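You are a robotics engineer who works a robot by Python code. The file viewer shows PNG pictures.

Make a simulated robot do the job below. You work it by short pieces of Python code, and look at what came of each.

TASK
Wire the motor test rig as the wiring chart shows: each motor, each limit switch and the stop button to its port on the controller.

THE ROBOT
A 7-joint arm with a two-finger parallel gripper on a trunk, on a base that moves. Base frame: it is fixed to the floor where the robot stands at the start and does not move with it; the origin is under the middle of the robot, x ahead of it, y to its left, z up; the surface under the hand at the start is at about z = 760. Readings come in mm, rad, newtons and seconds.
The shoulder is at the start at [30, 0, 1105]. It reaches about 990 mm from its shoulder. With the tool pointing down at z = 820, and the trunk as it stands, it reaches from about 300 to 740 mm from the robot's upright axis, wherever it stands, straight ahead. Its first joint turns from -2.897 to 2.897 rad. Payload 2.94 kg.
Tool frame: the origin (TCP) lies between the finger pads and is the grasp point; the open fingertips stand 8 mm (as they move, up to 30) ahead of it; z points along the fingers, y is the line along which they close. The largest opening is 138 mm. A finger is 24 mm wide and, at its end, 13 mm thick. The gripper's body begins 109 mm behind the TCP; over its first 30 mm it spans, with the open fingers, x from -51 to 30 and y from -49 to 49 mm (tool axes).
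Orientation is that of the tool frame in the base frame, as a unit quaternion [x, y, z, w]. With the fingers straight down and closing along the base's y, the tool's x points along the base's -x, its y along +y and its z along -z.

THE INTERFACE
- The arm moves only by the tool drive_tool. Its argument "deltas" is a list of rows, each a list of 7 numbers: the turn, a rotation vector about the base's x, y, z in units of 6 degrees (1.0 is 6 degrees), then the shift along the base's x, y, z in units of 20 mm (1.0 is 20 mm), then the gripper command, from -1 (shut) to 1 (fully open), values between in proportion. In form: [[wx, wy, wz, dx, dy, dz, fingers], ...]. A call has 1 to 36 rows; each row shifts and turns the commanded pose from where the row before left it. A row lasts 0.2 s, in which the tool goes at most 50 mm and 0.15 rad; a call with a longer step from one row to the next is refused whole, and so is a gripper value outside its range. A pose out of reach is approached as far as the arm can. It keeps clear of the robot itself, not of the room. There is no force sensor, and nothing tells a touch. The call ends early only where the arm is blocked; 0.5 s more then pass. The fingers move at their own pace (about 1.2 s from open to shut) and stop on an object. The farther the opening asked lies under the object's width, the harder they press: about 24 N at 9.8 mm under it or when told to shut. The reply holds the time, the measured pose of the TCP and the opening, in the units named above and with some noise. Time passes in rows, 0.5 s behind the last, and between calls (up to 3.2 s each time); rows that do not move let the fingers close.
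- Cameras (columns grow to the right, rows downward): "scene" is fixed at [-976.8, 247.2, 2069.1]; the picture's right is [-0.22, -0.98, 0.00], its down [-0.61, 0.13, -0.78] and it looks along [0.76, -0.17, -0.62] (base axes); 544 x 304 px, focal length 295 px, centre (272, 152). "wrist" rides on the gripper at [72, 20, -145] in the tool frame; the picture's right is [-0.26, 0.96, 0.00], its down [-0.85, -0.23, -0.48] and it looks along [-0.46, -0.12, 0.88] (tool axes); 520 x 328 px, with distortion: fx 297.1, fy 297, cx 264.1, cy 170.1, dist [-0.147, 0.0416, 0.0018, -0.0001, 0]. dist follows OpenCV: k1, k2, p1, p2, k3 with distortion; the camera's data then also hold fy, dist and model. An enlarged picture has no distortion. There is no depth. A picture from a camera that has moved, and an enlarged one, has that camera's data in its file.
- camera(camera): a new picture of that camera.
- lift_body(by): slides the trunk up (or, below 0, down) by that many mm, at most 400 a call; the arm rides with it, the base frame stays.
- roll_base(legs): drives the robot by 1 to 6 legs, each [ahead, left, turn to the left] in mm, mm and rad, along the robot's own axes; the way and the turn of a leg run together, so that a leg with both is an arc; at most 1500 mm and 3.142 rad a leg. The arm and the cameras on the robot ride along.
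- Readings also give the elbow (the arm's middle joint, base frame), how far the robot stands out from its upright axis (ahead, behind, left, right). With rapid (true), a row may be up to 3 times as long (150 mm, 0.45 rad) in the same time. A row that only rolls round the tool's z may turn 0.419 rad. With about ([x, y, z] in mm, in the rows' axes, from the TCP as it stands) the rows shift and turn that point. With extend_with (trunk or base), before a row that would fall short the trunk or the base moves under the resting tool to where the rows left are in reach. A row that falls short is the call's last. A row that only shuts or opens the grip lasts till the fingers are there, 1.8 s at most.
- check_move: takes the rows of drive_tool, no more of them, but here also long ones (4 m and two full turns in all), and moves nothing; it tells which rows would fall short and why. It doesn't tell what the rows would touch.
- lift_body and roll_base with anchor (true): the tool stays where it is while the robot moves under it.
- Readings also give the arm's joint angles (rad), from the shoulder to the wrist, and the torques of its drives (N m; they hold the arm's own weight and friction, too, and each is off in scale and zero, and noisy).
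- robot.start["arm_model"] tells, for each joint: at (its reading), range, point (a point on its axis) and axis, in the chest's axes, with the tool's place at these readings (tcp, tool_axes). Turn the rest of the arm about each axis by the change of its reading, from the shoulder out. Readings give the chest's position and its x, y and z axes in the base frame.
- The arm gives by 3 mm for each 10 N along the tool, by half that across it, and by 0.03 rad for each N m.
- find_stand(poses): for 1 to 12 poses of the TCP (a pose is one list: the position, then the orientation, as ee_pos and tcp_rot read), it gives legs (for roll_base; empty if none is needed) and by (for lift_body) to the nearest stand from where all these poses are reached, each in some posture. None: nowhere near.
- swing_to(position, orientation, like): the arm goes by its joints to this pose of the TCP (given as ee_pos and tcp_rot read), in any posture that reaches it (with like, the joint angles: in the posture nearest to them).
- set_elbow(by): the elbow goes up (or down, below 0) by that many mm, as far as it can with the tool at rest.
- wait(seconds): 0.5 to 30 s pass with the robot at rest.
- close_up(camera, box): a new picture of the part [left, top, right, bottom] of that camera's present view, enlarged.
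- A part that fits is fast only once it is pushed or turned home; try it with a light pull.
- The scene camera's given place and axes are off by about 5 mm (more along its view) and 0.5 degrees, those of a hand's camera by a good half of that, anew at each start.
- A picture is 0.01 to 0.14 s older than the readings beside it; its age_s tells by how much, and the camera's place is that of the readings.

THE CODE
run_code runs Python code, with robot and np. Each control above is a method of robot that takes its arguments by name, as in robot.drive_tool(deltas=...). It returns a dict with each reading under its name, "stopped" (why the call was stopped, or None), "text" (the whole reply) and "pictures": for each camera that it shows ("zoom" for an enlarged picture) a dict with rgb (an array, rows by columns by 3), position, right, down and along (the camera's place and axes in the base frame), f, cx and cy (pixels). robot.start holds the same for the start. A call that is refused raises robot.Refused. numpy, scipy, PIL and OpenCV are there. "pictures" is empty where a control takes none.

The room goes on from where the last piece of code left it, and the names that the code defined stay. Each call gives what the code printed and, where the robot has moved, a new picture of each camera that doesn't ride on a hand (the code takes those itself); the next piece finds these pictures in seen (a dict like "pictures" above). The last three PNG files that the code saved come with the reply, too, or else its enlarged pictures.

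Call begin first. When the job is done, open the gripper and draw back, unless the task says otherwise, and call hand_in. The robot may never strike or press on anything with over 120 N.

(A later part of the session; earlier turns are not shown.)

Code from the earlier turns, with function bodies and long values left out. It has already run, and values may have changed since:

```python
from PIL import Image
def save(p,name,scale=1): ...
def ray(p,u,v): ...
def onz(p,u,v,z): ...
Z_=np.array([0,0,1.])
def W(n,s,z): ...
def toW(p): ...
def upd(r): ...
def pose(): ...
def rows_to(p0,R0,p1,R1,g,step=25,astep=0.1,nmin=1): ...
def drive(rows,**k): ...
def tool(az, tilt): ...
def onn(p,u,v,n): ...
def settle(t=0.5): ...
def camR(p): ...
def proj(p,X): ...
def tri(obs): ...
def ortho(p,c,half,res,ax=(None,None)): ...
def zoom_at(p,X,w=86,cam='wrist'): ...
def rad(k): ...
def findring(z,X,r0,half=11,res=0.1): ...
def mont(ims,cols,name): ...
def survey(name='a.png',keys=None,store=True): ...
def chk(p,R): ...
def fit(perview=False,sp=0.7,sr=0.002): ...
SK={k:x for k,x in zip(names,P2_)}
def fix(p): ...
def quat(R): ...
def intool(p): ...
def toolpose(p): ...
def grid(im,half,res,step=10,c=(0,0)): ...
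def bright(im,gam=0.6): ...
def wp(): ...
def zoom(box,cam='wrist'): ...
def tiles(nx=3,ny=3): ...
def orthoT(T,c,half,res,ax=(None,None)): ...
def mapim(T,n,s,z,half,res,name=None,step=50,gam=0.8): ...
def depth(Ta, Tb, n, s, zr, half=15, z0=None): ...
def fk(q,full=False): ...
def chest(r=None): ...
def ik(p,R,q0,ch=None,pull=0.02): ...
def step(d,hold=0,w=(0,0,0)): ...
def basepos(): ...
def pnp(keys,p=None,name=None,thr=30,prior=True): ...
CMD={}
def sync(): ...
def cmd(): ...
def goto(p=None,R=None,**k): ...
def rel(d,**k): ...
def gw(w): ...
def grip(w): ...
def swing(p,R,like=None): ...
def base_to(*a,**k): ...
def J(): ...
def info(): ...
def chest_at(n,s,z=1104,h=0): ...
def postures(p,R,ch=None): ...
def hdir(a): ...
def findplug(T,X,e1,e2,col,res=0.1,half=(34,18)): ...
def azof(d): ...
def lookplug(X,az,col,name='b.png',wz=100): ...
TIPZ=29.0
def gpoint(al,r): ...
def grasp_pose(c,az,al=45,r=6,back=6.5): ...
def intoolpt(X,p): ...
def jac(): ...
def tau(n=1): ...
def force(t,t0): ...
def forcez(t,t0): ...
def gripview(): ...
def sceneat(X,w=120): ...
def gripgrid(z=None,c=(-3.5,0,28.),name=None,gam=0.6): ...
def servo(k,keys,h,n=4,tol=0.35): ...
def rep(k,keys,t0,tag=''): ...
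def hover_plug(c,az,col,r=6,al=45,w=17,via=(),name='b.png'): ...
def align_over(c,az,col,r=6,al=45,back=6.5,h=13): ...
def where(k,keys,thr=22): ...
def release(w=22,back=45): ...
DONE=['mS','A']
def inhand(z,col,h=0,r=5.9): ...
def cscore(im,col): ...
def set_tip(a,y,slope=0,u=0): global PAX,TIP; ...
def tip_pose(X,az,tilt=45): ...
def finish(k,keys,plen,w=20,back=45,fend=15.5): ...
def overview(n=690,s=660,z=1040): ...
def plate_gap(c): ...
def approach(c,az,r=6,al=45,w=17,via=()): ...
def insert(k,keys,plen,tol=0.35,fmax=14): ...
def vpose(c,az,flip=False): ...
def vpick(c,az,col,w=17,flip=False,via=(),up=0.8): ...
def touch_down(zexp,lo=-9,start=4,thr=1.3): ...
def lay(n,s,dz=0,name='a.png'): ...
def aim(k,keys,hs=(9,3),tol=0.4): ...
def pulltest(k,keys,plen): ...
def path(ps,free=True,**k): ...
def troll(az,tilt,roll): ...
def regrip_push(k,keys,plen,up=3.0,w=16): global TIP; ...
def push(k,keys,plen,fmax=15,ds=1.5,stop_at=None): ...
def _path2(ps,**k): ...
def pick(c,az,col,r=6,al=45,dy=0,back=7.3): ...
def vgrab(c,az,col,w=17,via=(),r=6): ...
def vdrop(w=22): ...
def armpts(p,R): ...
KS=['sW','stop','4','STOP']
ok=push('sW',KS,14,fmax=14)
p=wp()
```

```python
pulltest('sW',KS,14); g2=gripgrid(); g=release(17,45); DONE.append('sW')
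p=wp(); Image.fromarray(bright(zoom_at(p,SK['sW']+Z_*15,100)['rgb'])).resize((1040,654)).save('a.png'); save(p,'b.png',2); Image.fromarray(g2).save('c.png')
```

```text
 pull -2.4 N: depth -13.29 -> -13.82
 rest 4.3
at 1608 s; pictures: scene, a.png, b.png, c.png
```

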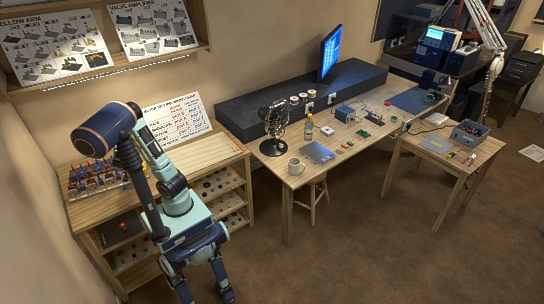

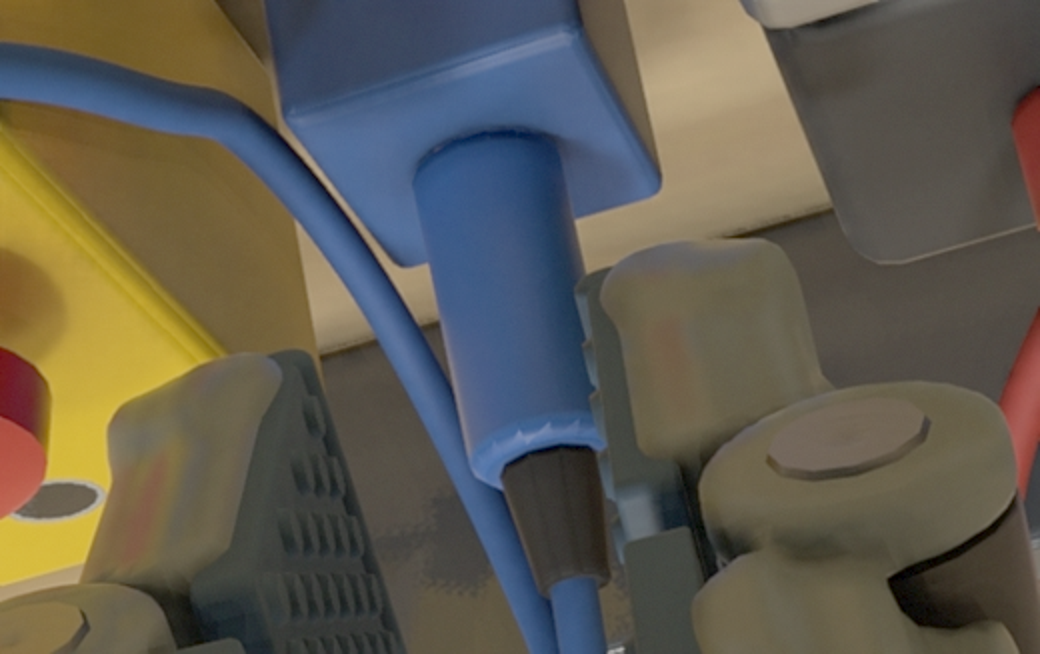

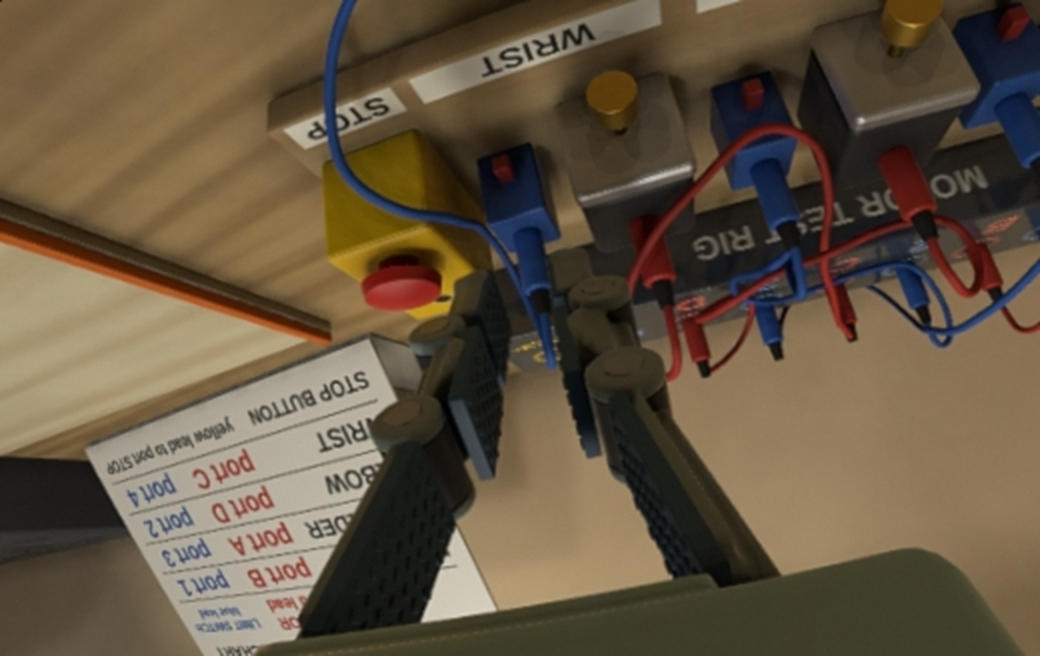

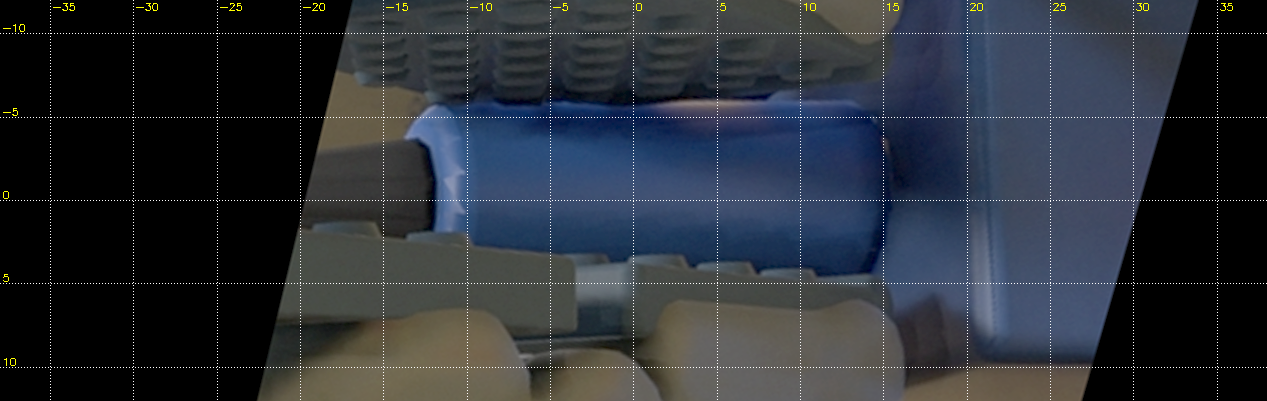

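```python
goto(W(705,520,1020),tool(-8,20),step=12)
T=overview(680,540,1040); info()
```

```text
tcp [ 681.2  541.1 1039.5] w 137.8 q [-0.061  0.241  0.213  1.82  -0.028  1.168  0.311] tau [0.67, -14.07, 0.84, -7.98, 0.03, 0.04, 0.07] elbow [ 397.  439. 1444.]
at 1613 s; pictures: scene, c.png
```

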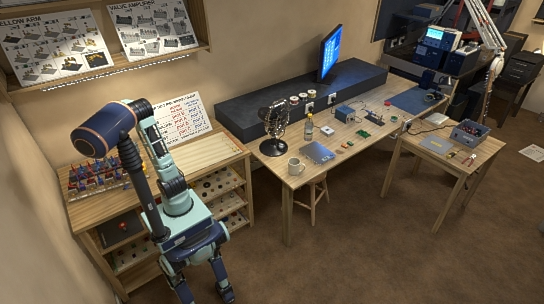

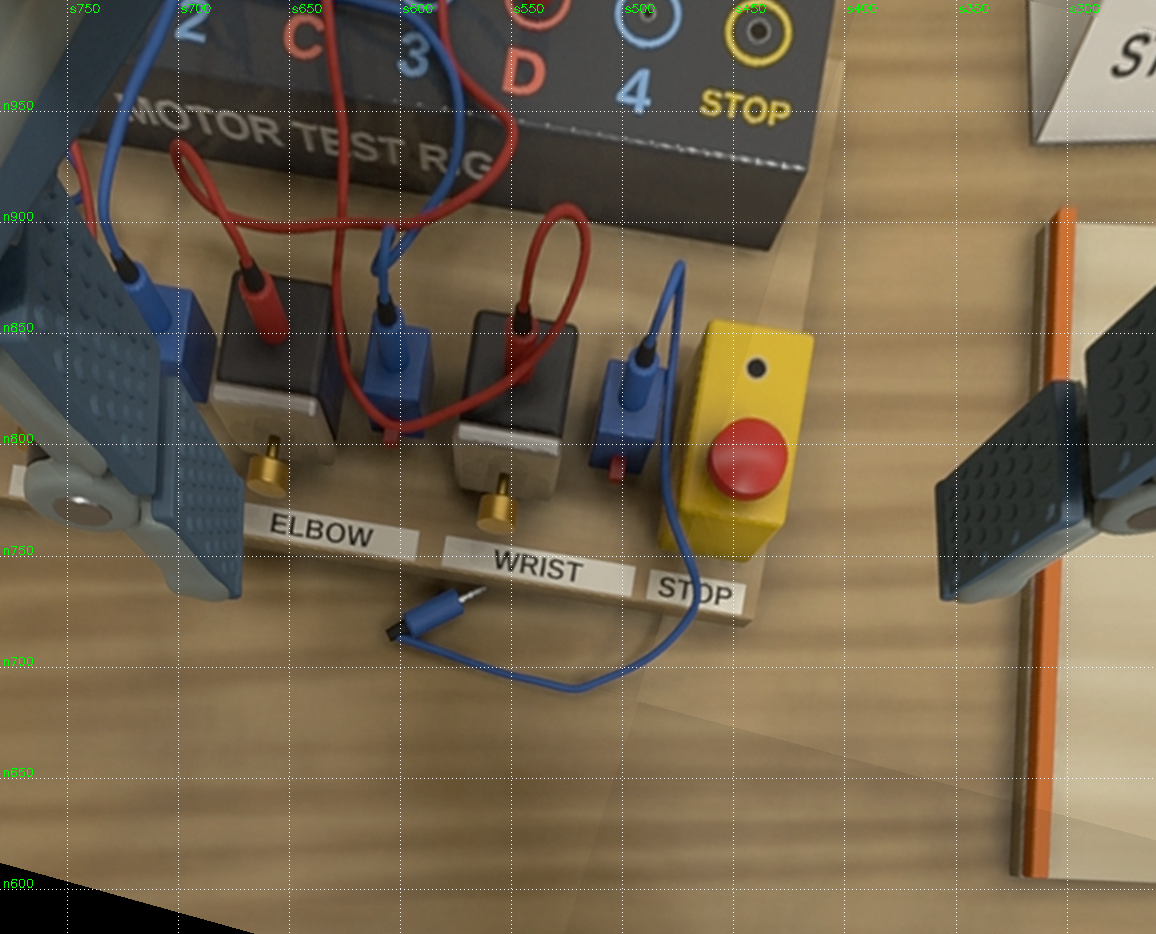

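```python
pA=wp(); zA=zoom_at(pA,W(705,550,826),130)
goto(W(700,545,950),tool(73,0),g=gw(13),step=15,astep=0.09); settle(); pB=wp(); zB=zoom_at(pB,W(705,550,826),170)
mont([mapim([zA],705,550,824,(70,50),0.2,step=10),mapim([pB,zB],705,550,824,(70,50),0.2,step=10)],2,'a.png'); save(pB,'b.png',2); info()
```

```text
tcp [701.5 544.4 948.4] w 13.3 q [ 0.068  0.375  0.387  1.944 -0.187  0.855 -0.824] tau [0.52, -14.83, 1.82, -7.41, -0.02, 0.0, 0.06] elbow [ 436.  427. 1427.]
at 1616 s; pictures: scene, a.png, b.png
```

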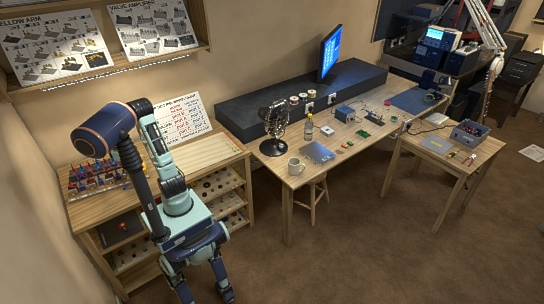

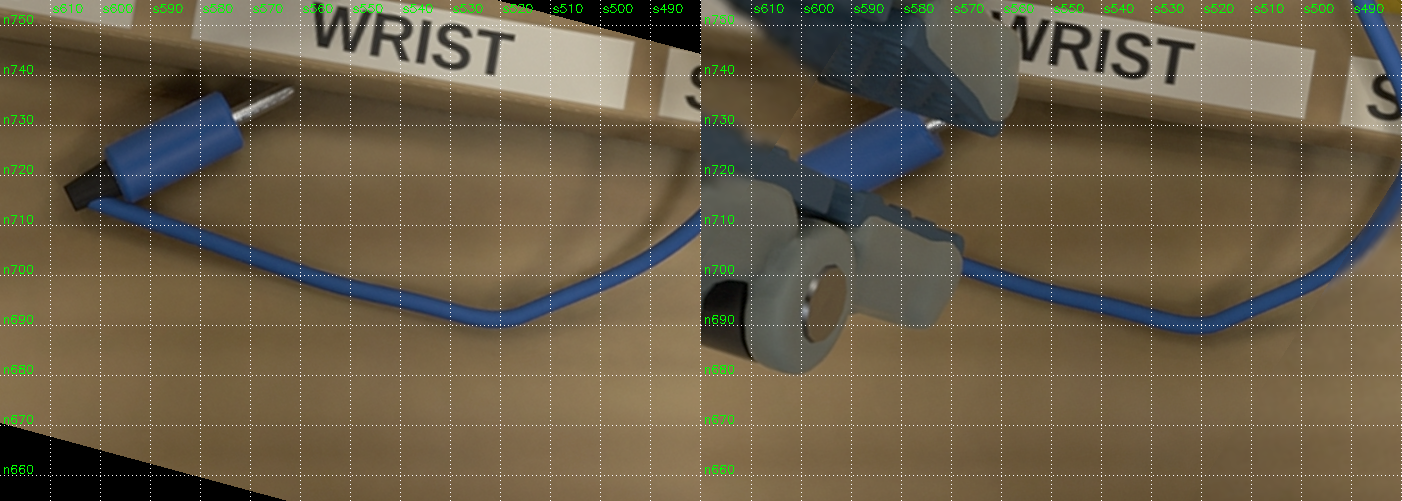

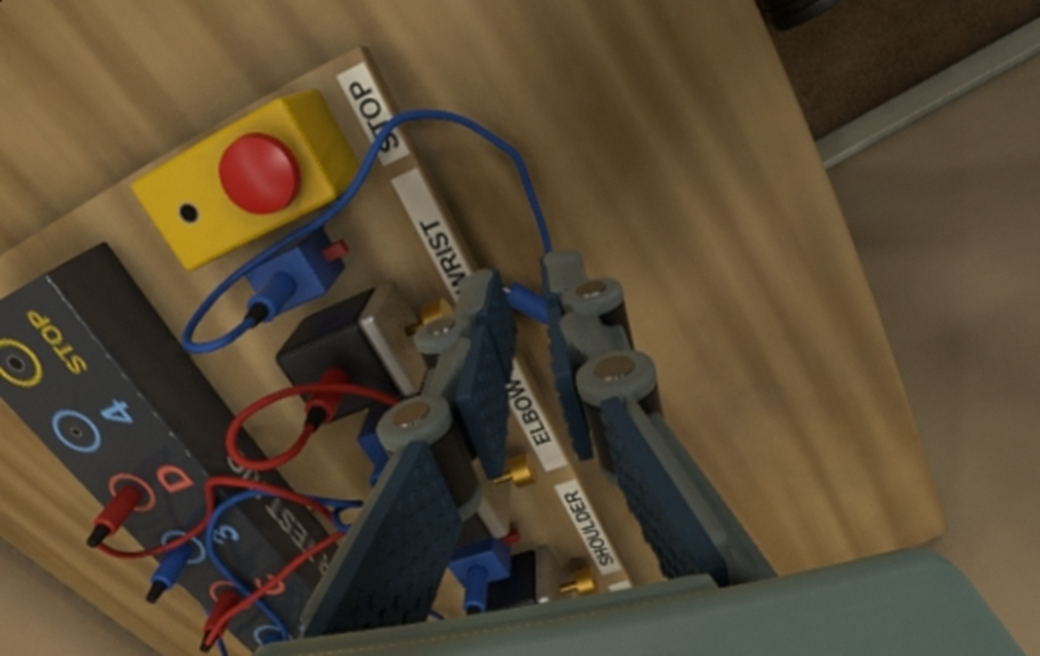

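```python
cb=W(696.5,549,823.4); pg,Rg=vpose(cb,75-180); pg=pg+Z_*4.3
path([(pg+Z_*40,Rg),(pg+Z_*12,Rg)],g=gw(12),step=8); settle()
z=zoom([190,90,340,185]); save(z,'a.png',2); t=intoolpt(cb,z); print(t)
im=bright(ortho(z,cb,(30,20),0.08,(hdir(-105),np.cross(hdir(-105),Z_)))); Image.fromarray(grid(im,(30,20),0.08,5)).save('b.png')
```

```text
[ 0.1646  1.4189 41.3929]
at 1620 s; pictures: scene, a.png, b.png
```

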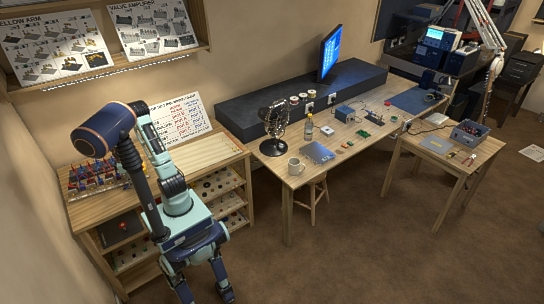

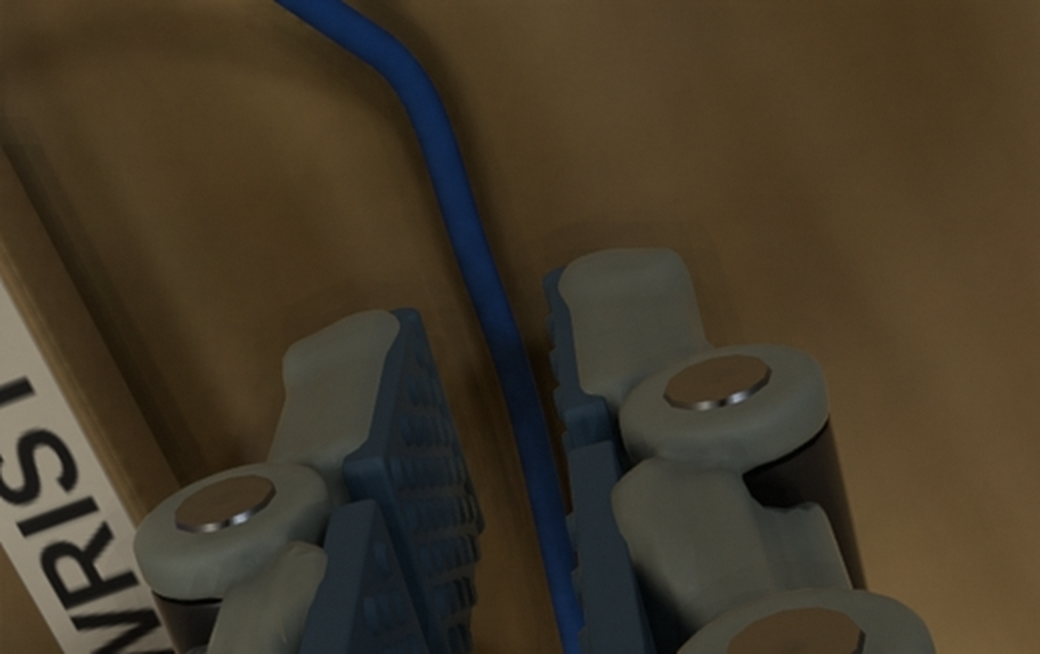

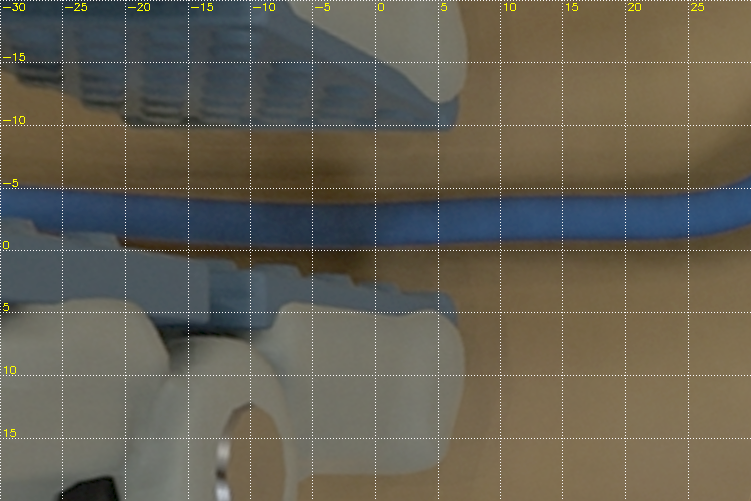

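```python
rel(Rg[:,1]*-0.7); h=touch_down(pg[2],start=4,lo=-7,thr=1.2); rel([0,0,0.8]); w=grip(0); z0=CMD['p'][2]; print(w)
assert w>1.0
path([(W(696,549,z0+8),None),(W(640,552,z0+10),None),(W(622,530,z0+10),tool(70,0)),(W(622,450,z0+10),tool(75,0)),(W(624,435,z0+3),None)],step=5); settle()
grip(16); settle(); rel([0,0,45],step=8)
goto(W(660,480,1020),tool(0,-5),g=gw(138),astep=0.09); settle(); T=tiles(2,2); mapim(T,720,490,828,(180,150),0.33,'c.png'); info()
```

```text
touch at -3.6 [-0.4, 0.6, 0.4, 0.4, -0.2, 1.1, 0.1, 0.7, 0.6, 0.3, 3.3]
2.0
tcp [ 660.5  479.9 1020.6] w 137.7 q [ 0.108  0.183  0.25   1.957 -0.037  1.094  0.188] tau [0.98, -12.05, 0.99, -7.67, 0.02, 0.11, -0.01] elbow [ 376.  422. 1452.]
at 1645 s; pictures: scene, c.png
```

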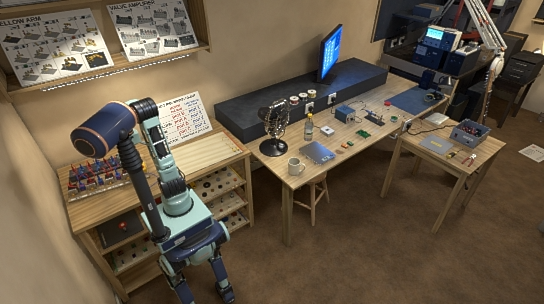

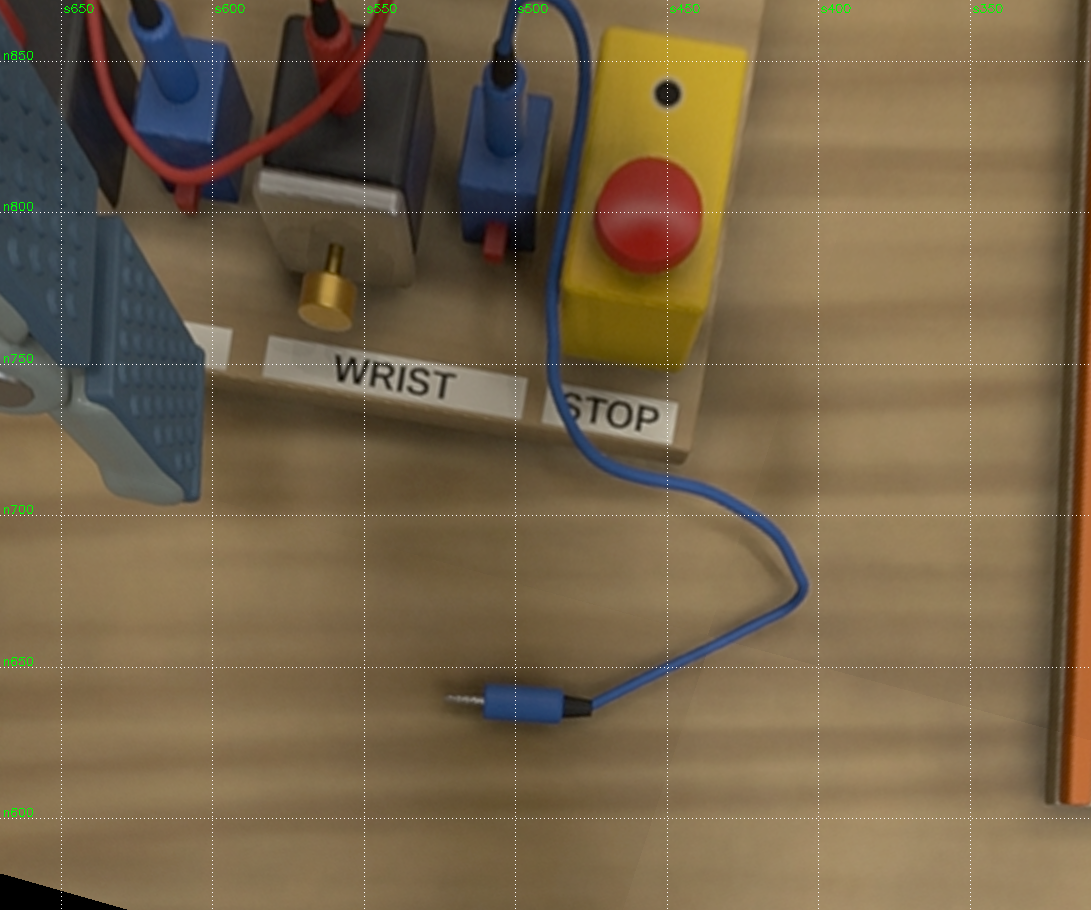

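```python
settle(1.0); c,a,L,D,z,im=lookplug(W(638,497,827.5),86,'b','b.png'); az=azof(a)
assert 25<L<30 and 10.5<D<13
pg,Rg=grasp_pose(c,az,45,6); armpts(pg,Rg)
approach(c,az,6,45,17,via=[(W(650,480,1010),tool(-50,-15))]); settle(); info()
m=pick(c,az,'b'); info()
```

```text
plug [638.  497.3 827.5] az 86.3 L 26.4 D 11.50
q [0.52 0.65 0.14 2.22 0.97 0.84 0.39] err 0.0 [[494.0, 310.0, 1369.0], [556.0, 294.0, 1271.0], [624.0, 287.0, 1043.0], [627.0, 336.0, 993.0]]
tcp [636.1 473.2 920. ] w 16.6 q [0.473 0.454 0.07  2.227 0.894 0.983 0.552] tau [0.33, -13.99, 1.05, -4.62, 0.5, 1.05, 0.04] elbow [ 446.  342. 1410.]
 over {'apex': np.float64(16.9), 'rear': np.float64(-11.0), 'y': np.float64(1.94), 'slope': np.float64(-0.063)}
 touch at -2.4 [0.3, 0.2, 0.1, -0.3, 0.1, -0.4, 0.2, 0.7, 3.6]
 down {'apex': np.float64(13.48), 'rear': np.float64(-14.18), 'y': np.float64(0.73), 'slope': np.float64(-0.019)}
 touch at -1.9 [-0.1, 2.0]
 down {'apex': np.float64(16.66), 'rear': np.float64(-11.06), 'y': np.float64(1.21), 'slope': np.float64(-0.02)}
 touch at -2.4 [-0.3, 0.2, 1.7]
 down {'apex': np.float64(14.74), 'rear': np.float64(-12.86), 'y': np.float64(1.41), 'slope': np.float64(-0.016)}
 held 11.8 {'apex': np.float64(14.86), 'rear': np.float64(-12.68), 'y': np.float64(1.2), 'slope': np.float64(-0.019)}
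tcp [638.8 479.8 874.4] w 11.8 q [0.475 0.579 0.093 2.227 0.962 0.89  0.44 ] tau [0.46, -14.71, 1.58, -3.63, 0.44, 1.17, 0.0] elbow [ 479.  328. 1384.]
at 1672 s; pictures: scene, b.png, a.png
```

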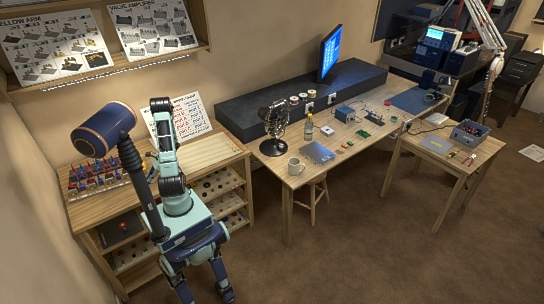

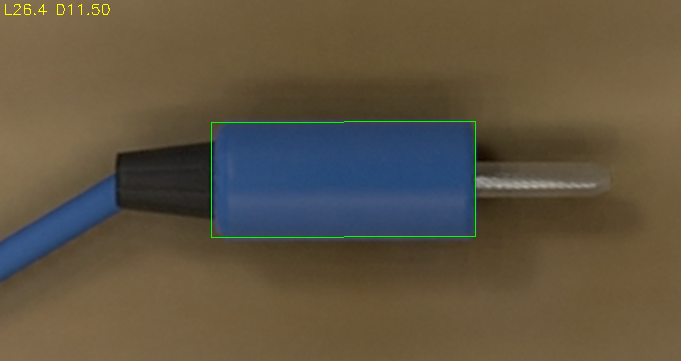

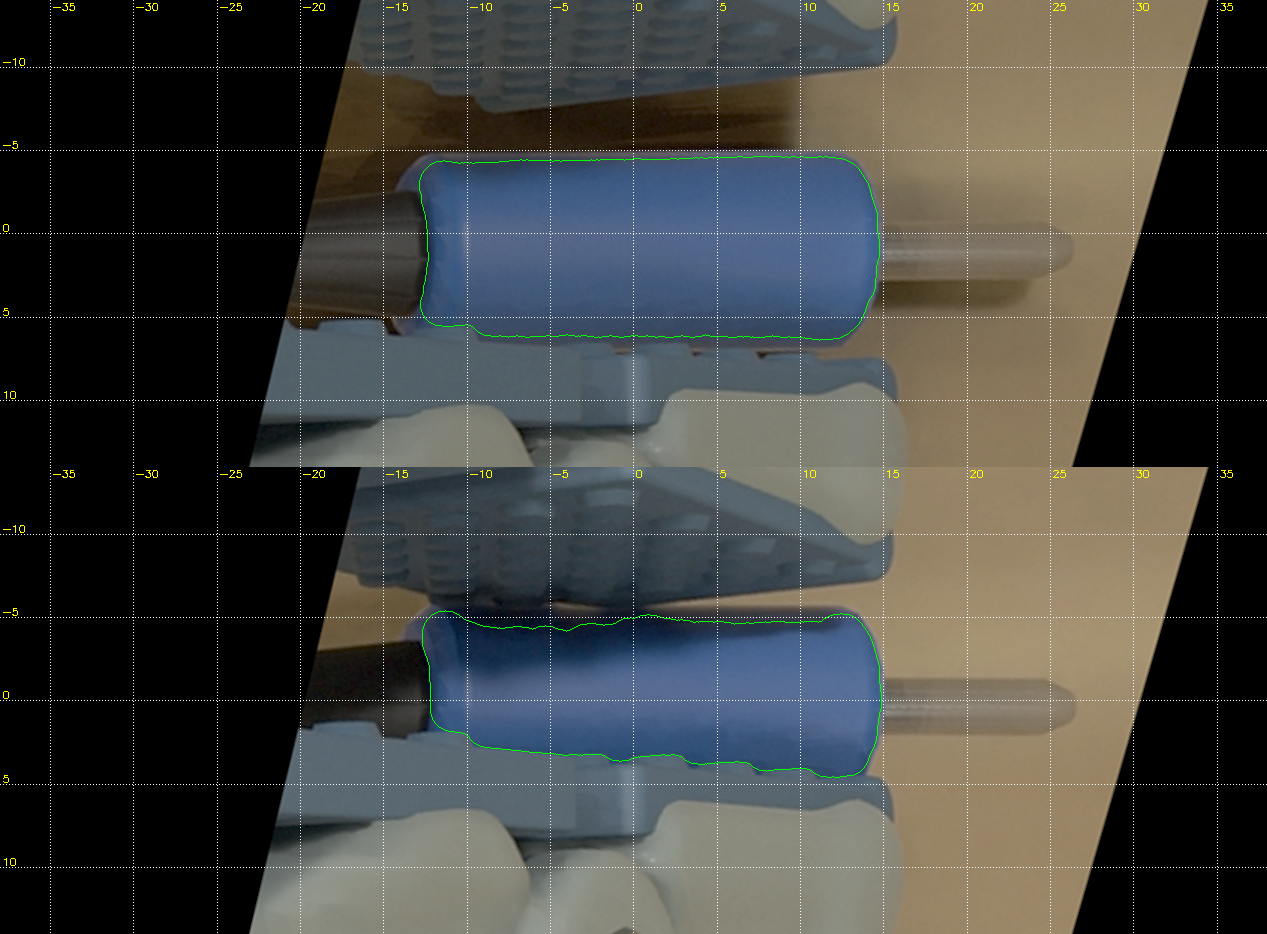

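```python
set_tip(26.25,0.45,0.01)
path([(W(645,530,950),tool(-90,-42)),(W(690,555,1060),tool(-60,-25)),(W(750,550,1135),tool(-10,-5)),(W(795,545,1150),tool(45,5))],step=11,astep=0.07); settle(0.8); save(wp(),'c.png',2); info()
path([(W(850,550,1110),tool(64,35)),(W(915,532,1040),tool(65,45)),tip_pose(SK['4']+Z_*60,65)],step=10,astep=0.06); settle(1.0); info()
p=wp(); save(p,'a.png',2); save(sceneat(W(880,510,920),70),'b.png',2)
```

```text
tcp [ 793.7  545.5 1151.1] w 11.8 q [ 0.093  0.389  0.401  1.307 -0.112  1.398 -0.461] tau [0.59, -16.28, 1.81, -9.11, 0.05, -0.17, 0.0] elbow [ 446.  423. 1423.]
tcp [930.8 481.7 987. ] w 11.8 q [ 0.625  0.846  0.654  1.403  0.387  0.812 -1.557] tau [0.56, -20.6, 5.56, -7.53, 0.92, -0.09, 0.04] elbow [ 527.  276. 1320.]
at 1691 s; pictures: scene, c.png, a.png, b.png
```

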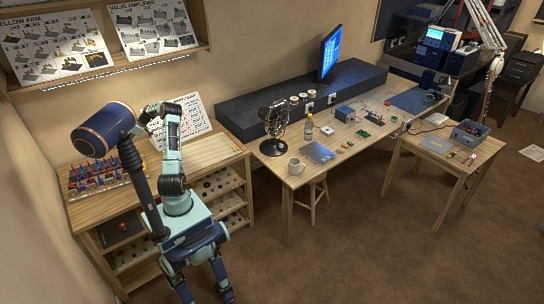

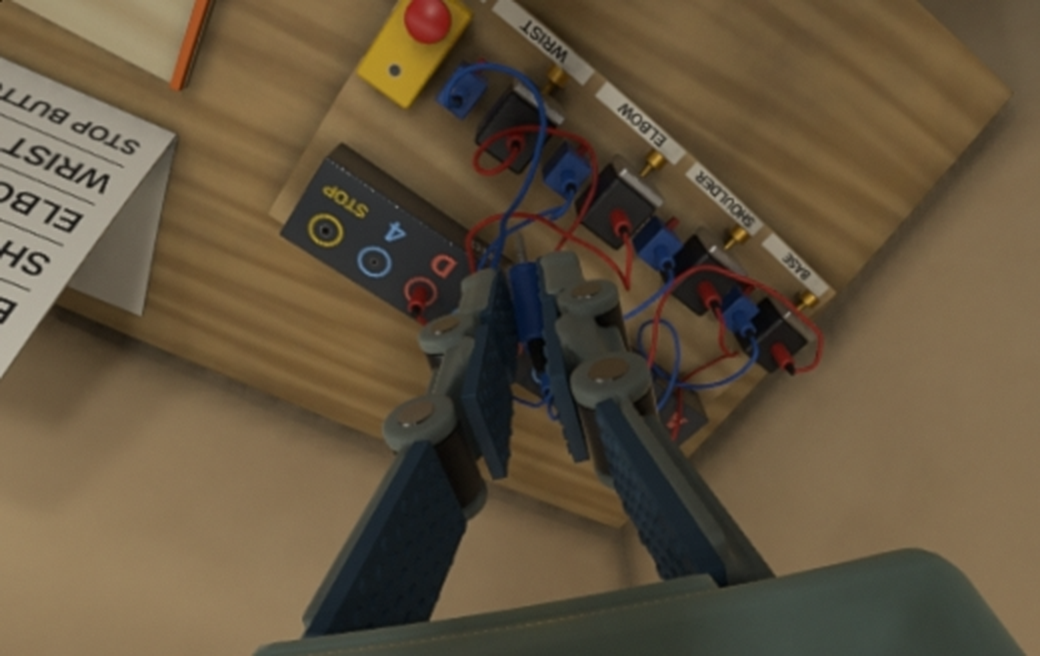

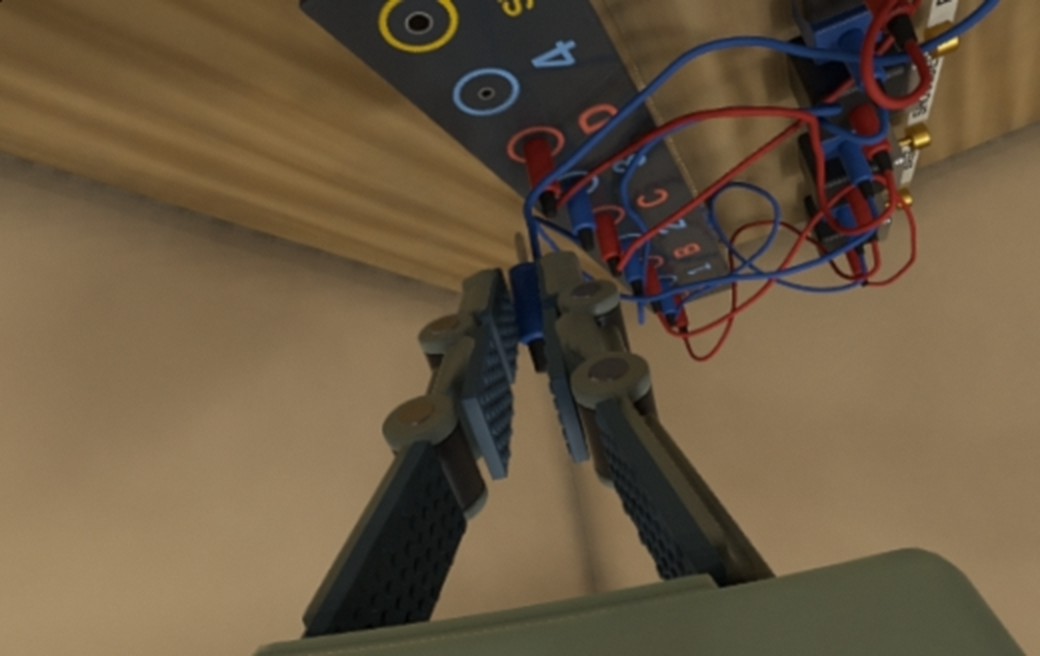

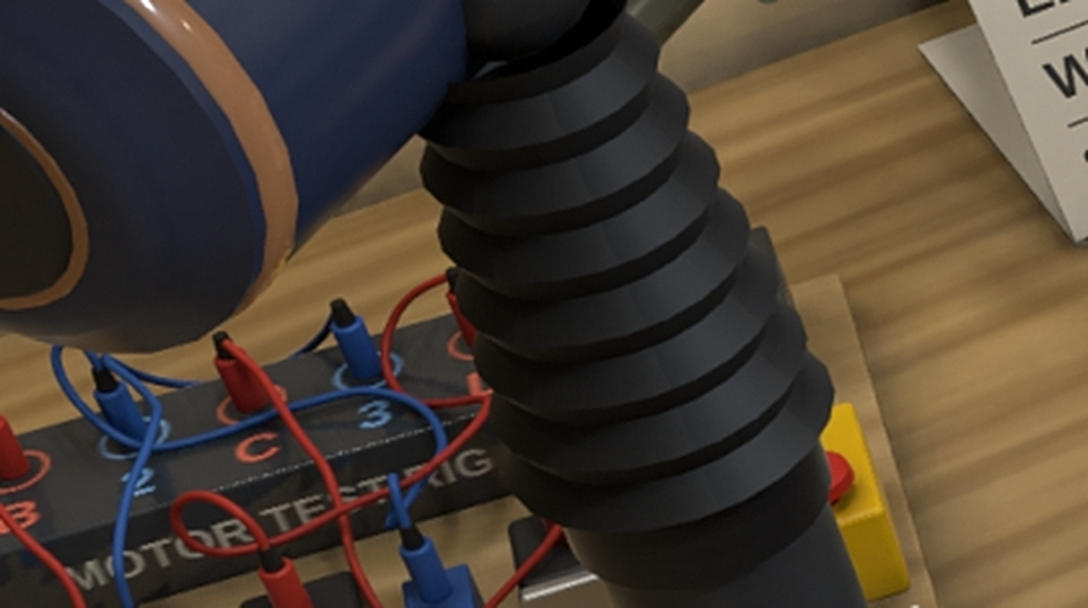

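```python
goto(*tip_pose(SK['4']+Z_*25,65),step=7); settle(1.0); info()
p=wp(); save(p,'a.png',2); print(pnp(['4','STOP','stop'],thr=22)[2]); gripgrid(name='c.png')
```

```text
tcp [931.9 477.9 950.7] w 11.8 q [ 0.627  0.909  0.653  1.414  0.38   0.761 -1.6  ] tau [0.8, -20.96, 5.74, -7.08, 0.85, 0.01, 0.04] elbow [ 537.  269. 1303.]
{'4': 0.01, 'STOP': 0.01}
at 1693 s; pictures: scene, a.png, c.png
```

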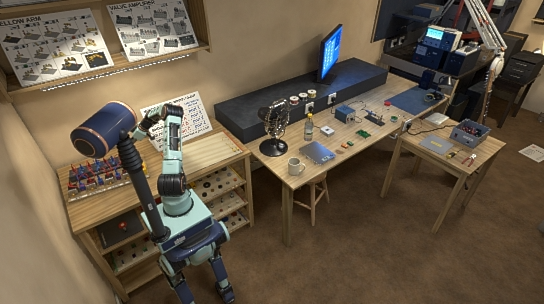

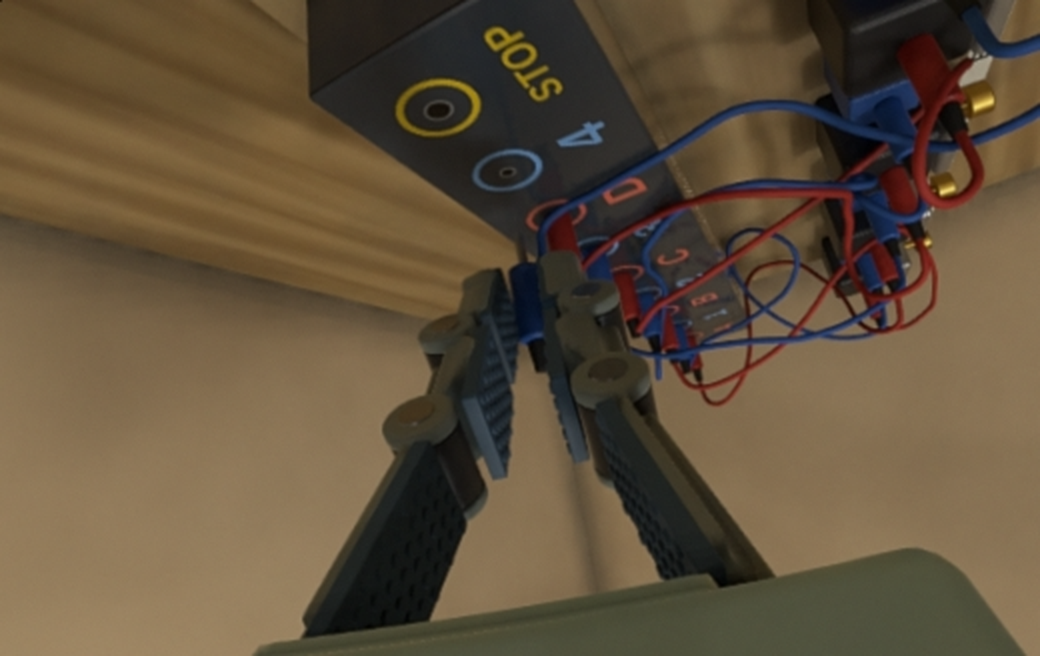

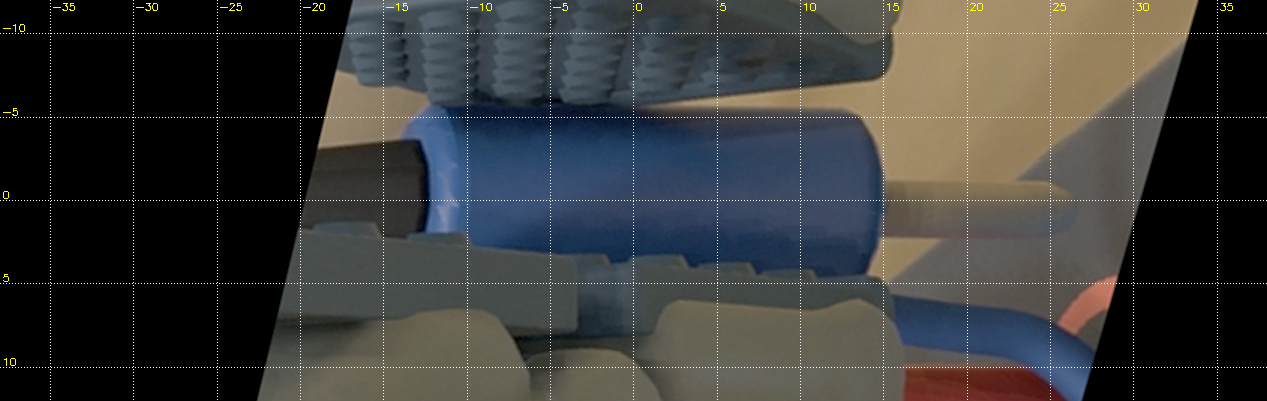

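```python
set_tip(26.25,0.65,0.015)
KS=['4','STOP']
ok=insert('4',KS,14); save(wp(),'c.png',2)
```

```text
start [ 0.86  0.27 24.69] {'4': 0.01, 'STOP': 0.01}
  h 9 [0.07 0.15 9.88] 2 True 0.01
  h 3 [-0.15 -0.05  4.71] 2 True 0.01
  h 3 [0.35 0.63 3.59] 2 True 0.01
  h 3 [-0.03 -0.03  3.45] 2 True 0.01
(0.2 -0.1 2.9|0N 1) (0.2 -0.1 1.5|-0N 1) (0.0 -0.3 0.4|0N 1) (-0.6 -0.0 -0.5|0N 1) (-0.2 -0.7 -1.2|0N 1) (-0.3 -0.5 -1.8|1N 1) (-0.3 -0.5 -3.0|2N 1) (-0.2 -0.3 -4.1|3N 1) (-0.0 -0.2 -6.1|3N 1) (0.1 -0.0 -7.2|4N 1) (-0.0 -0.1 -7.5|6N 1) (-0.1 -0.3 -7.7|6N 1) (0.6 0.6 -9.3|9N 1) (-0.1 -0.2 -9.3|11N 1) (0.2 0.8 -12.5|10N 1) (0.1 0.6 -13.6|10N 1) (0.1 0.7 -14.0|11N 1) (-0.4 -0.0 -13.8|13N 1)
True
at 1704 s; pictures: scene, a.png, b.png, c.png
```

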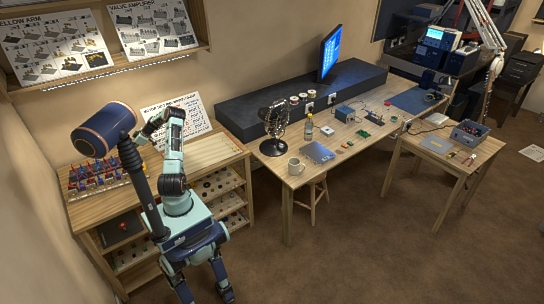

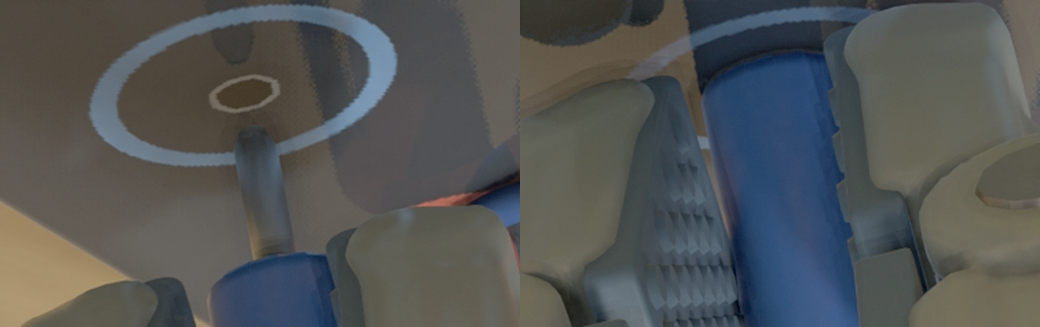

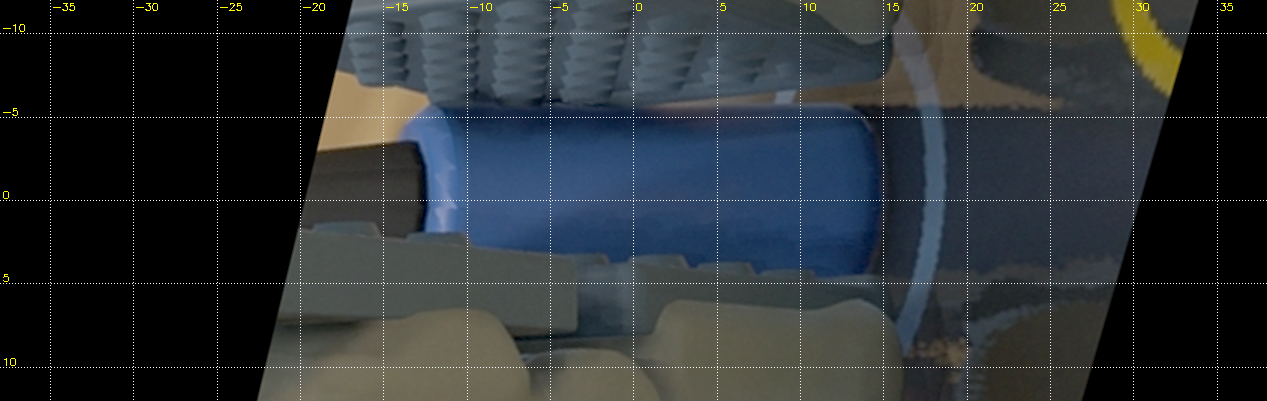

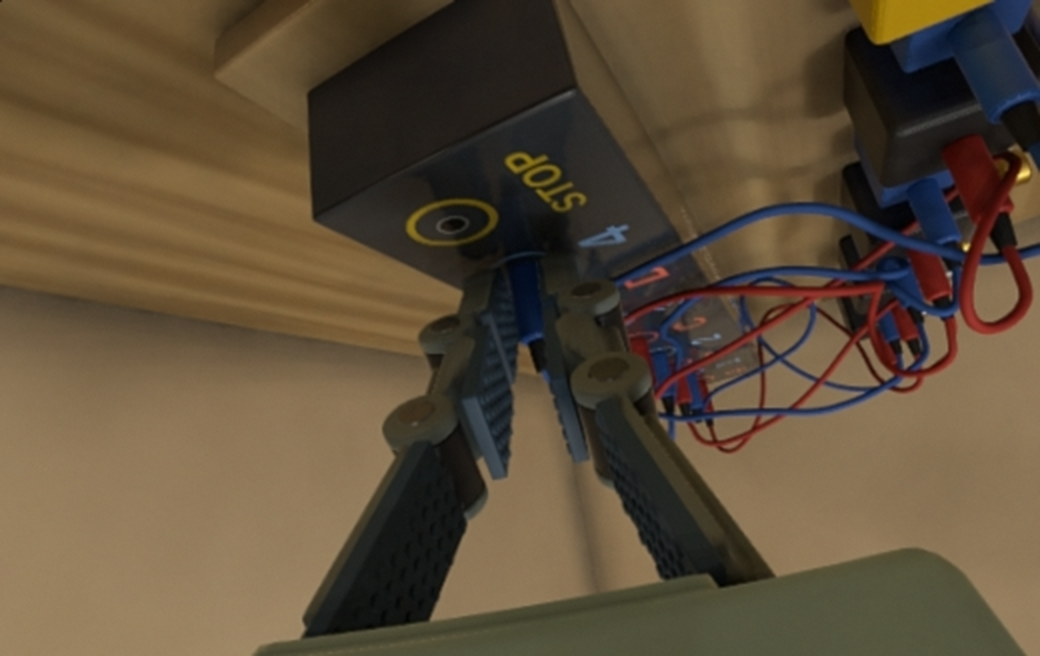

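```python
im=finish('4',KS,14,w=18,fend=14.5); Image.fromarray(im).save('a.png'); info()
path([(W(900,460,1010),tool(62,40)),(W(840,490,1075),tool(45,25)),(W(760,500,1075),tool(20,5))],step=15,astep=0.08)
goto(W(730,500,1060),tool(0,-5),g=gw(138)); settle(); T=tiles(2,2); mapim(T,860,540,880,(200,160),0.36,'c.png'); info()
```

```text
cmd -22.9 [  0.38   1.03 -14.49] F [ 2.4 -0.4 14.9] Fz 15.7
 pull -3.7 N: depth -14.49 -> -14.25
 rest 5.2
tcp [916.  446.9 942.7] w 18.2 q [ 0.7    0.909  0.665  1.454  0.372  0.771 -1.649] tau [0.45, -20.42, 5.92, -6.91, 0.82, 0.05, 0.03] elbow [ 526.  251. 1302.]
tcp [ 732.1  500.  1061.7] w 137.9 q [ 0.065  0.333  0.255  1.634 -0.07   1.271  0.236] tau [0.62, -15.4, 1.29, -8.16, 0.05, 0.13, 0.01] elbow [ 426.  425. 1431.]
at 1717 s; pictures: scene, a.png, c.png
```

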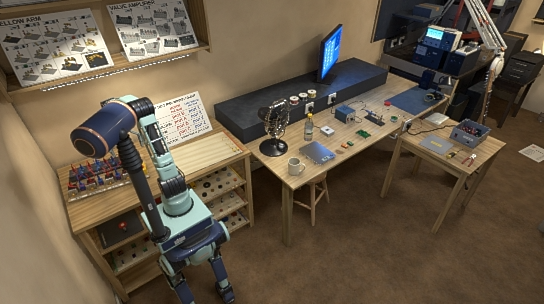

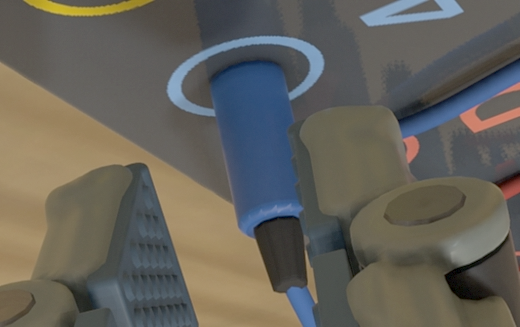

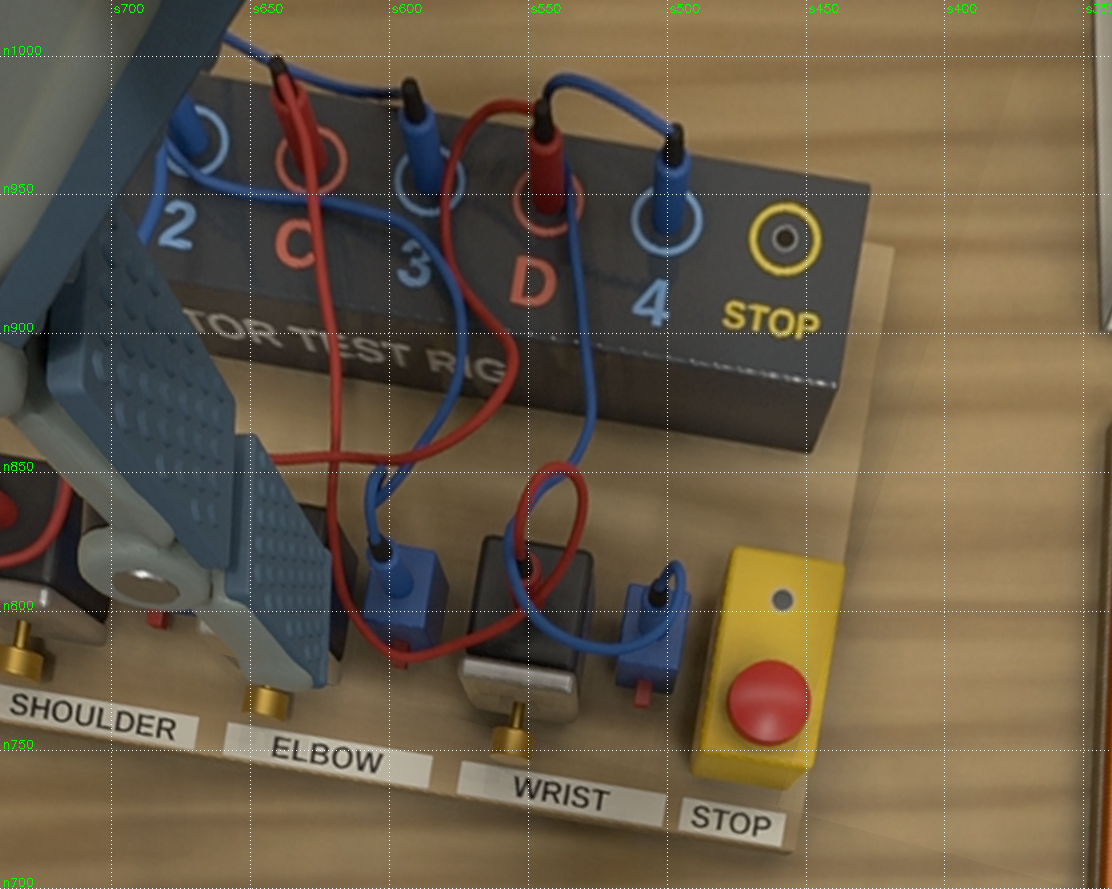

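```python
print(TIPZ)
goto(W(650,440,1090),tool(0,-5)); base_to(245,110); info()
goto(W(670,-90,990),tool(0,-5),g=gw(138)); settle(); T=tiles(2,2); mapim(T,650,-80,837.5,(90,90),0.18,'c.png',step=25); info()
cy_,ay_,L,D,z,im=lookplug(W(628,-98,837.5),179,'y','b.png',wz=130)
```

```text
29.0
base [247.18 117.01   0.  ]
tcp [ 653.   122.9 1088.4] w 137.9 q [ 0.178  0.079  0.206  1.876 -0.012  1.276  0.065] tau [0.61, -11.2, 0.7, -8.32, 0.03, 0.16, 0.04] elbow [ 338.  109. 1460.]
tcp [669.7 -89.1 990.6] w 137.9 q [ 0.466  0.349  0.007  1.815 -0.044  1.058 -0.429] tau [0.85, -15.33, 0.52, -7.73, -0.02, 0.14, 0.05] elbow [ 412.   47. 1429.]
plug [628.9 -96.5 837.5] az 177.8 L 26.8 D 13.31
at 1727 s; pictures: scene, c.png, b.png
```

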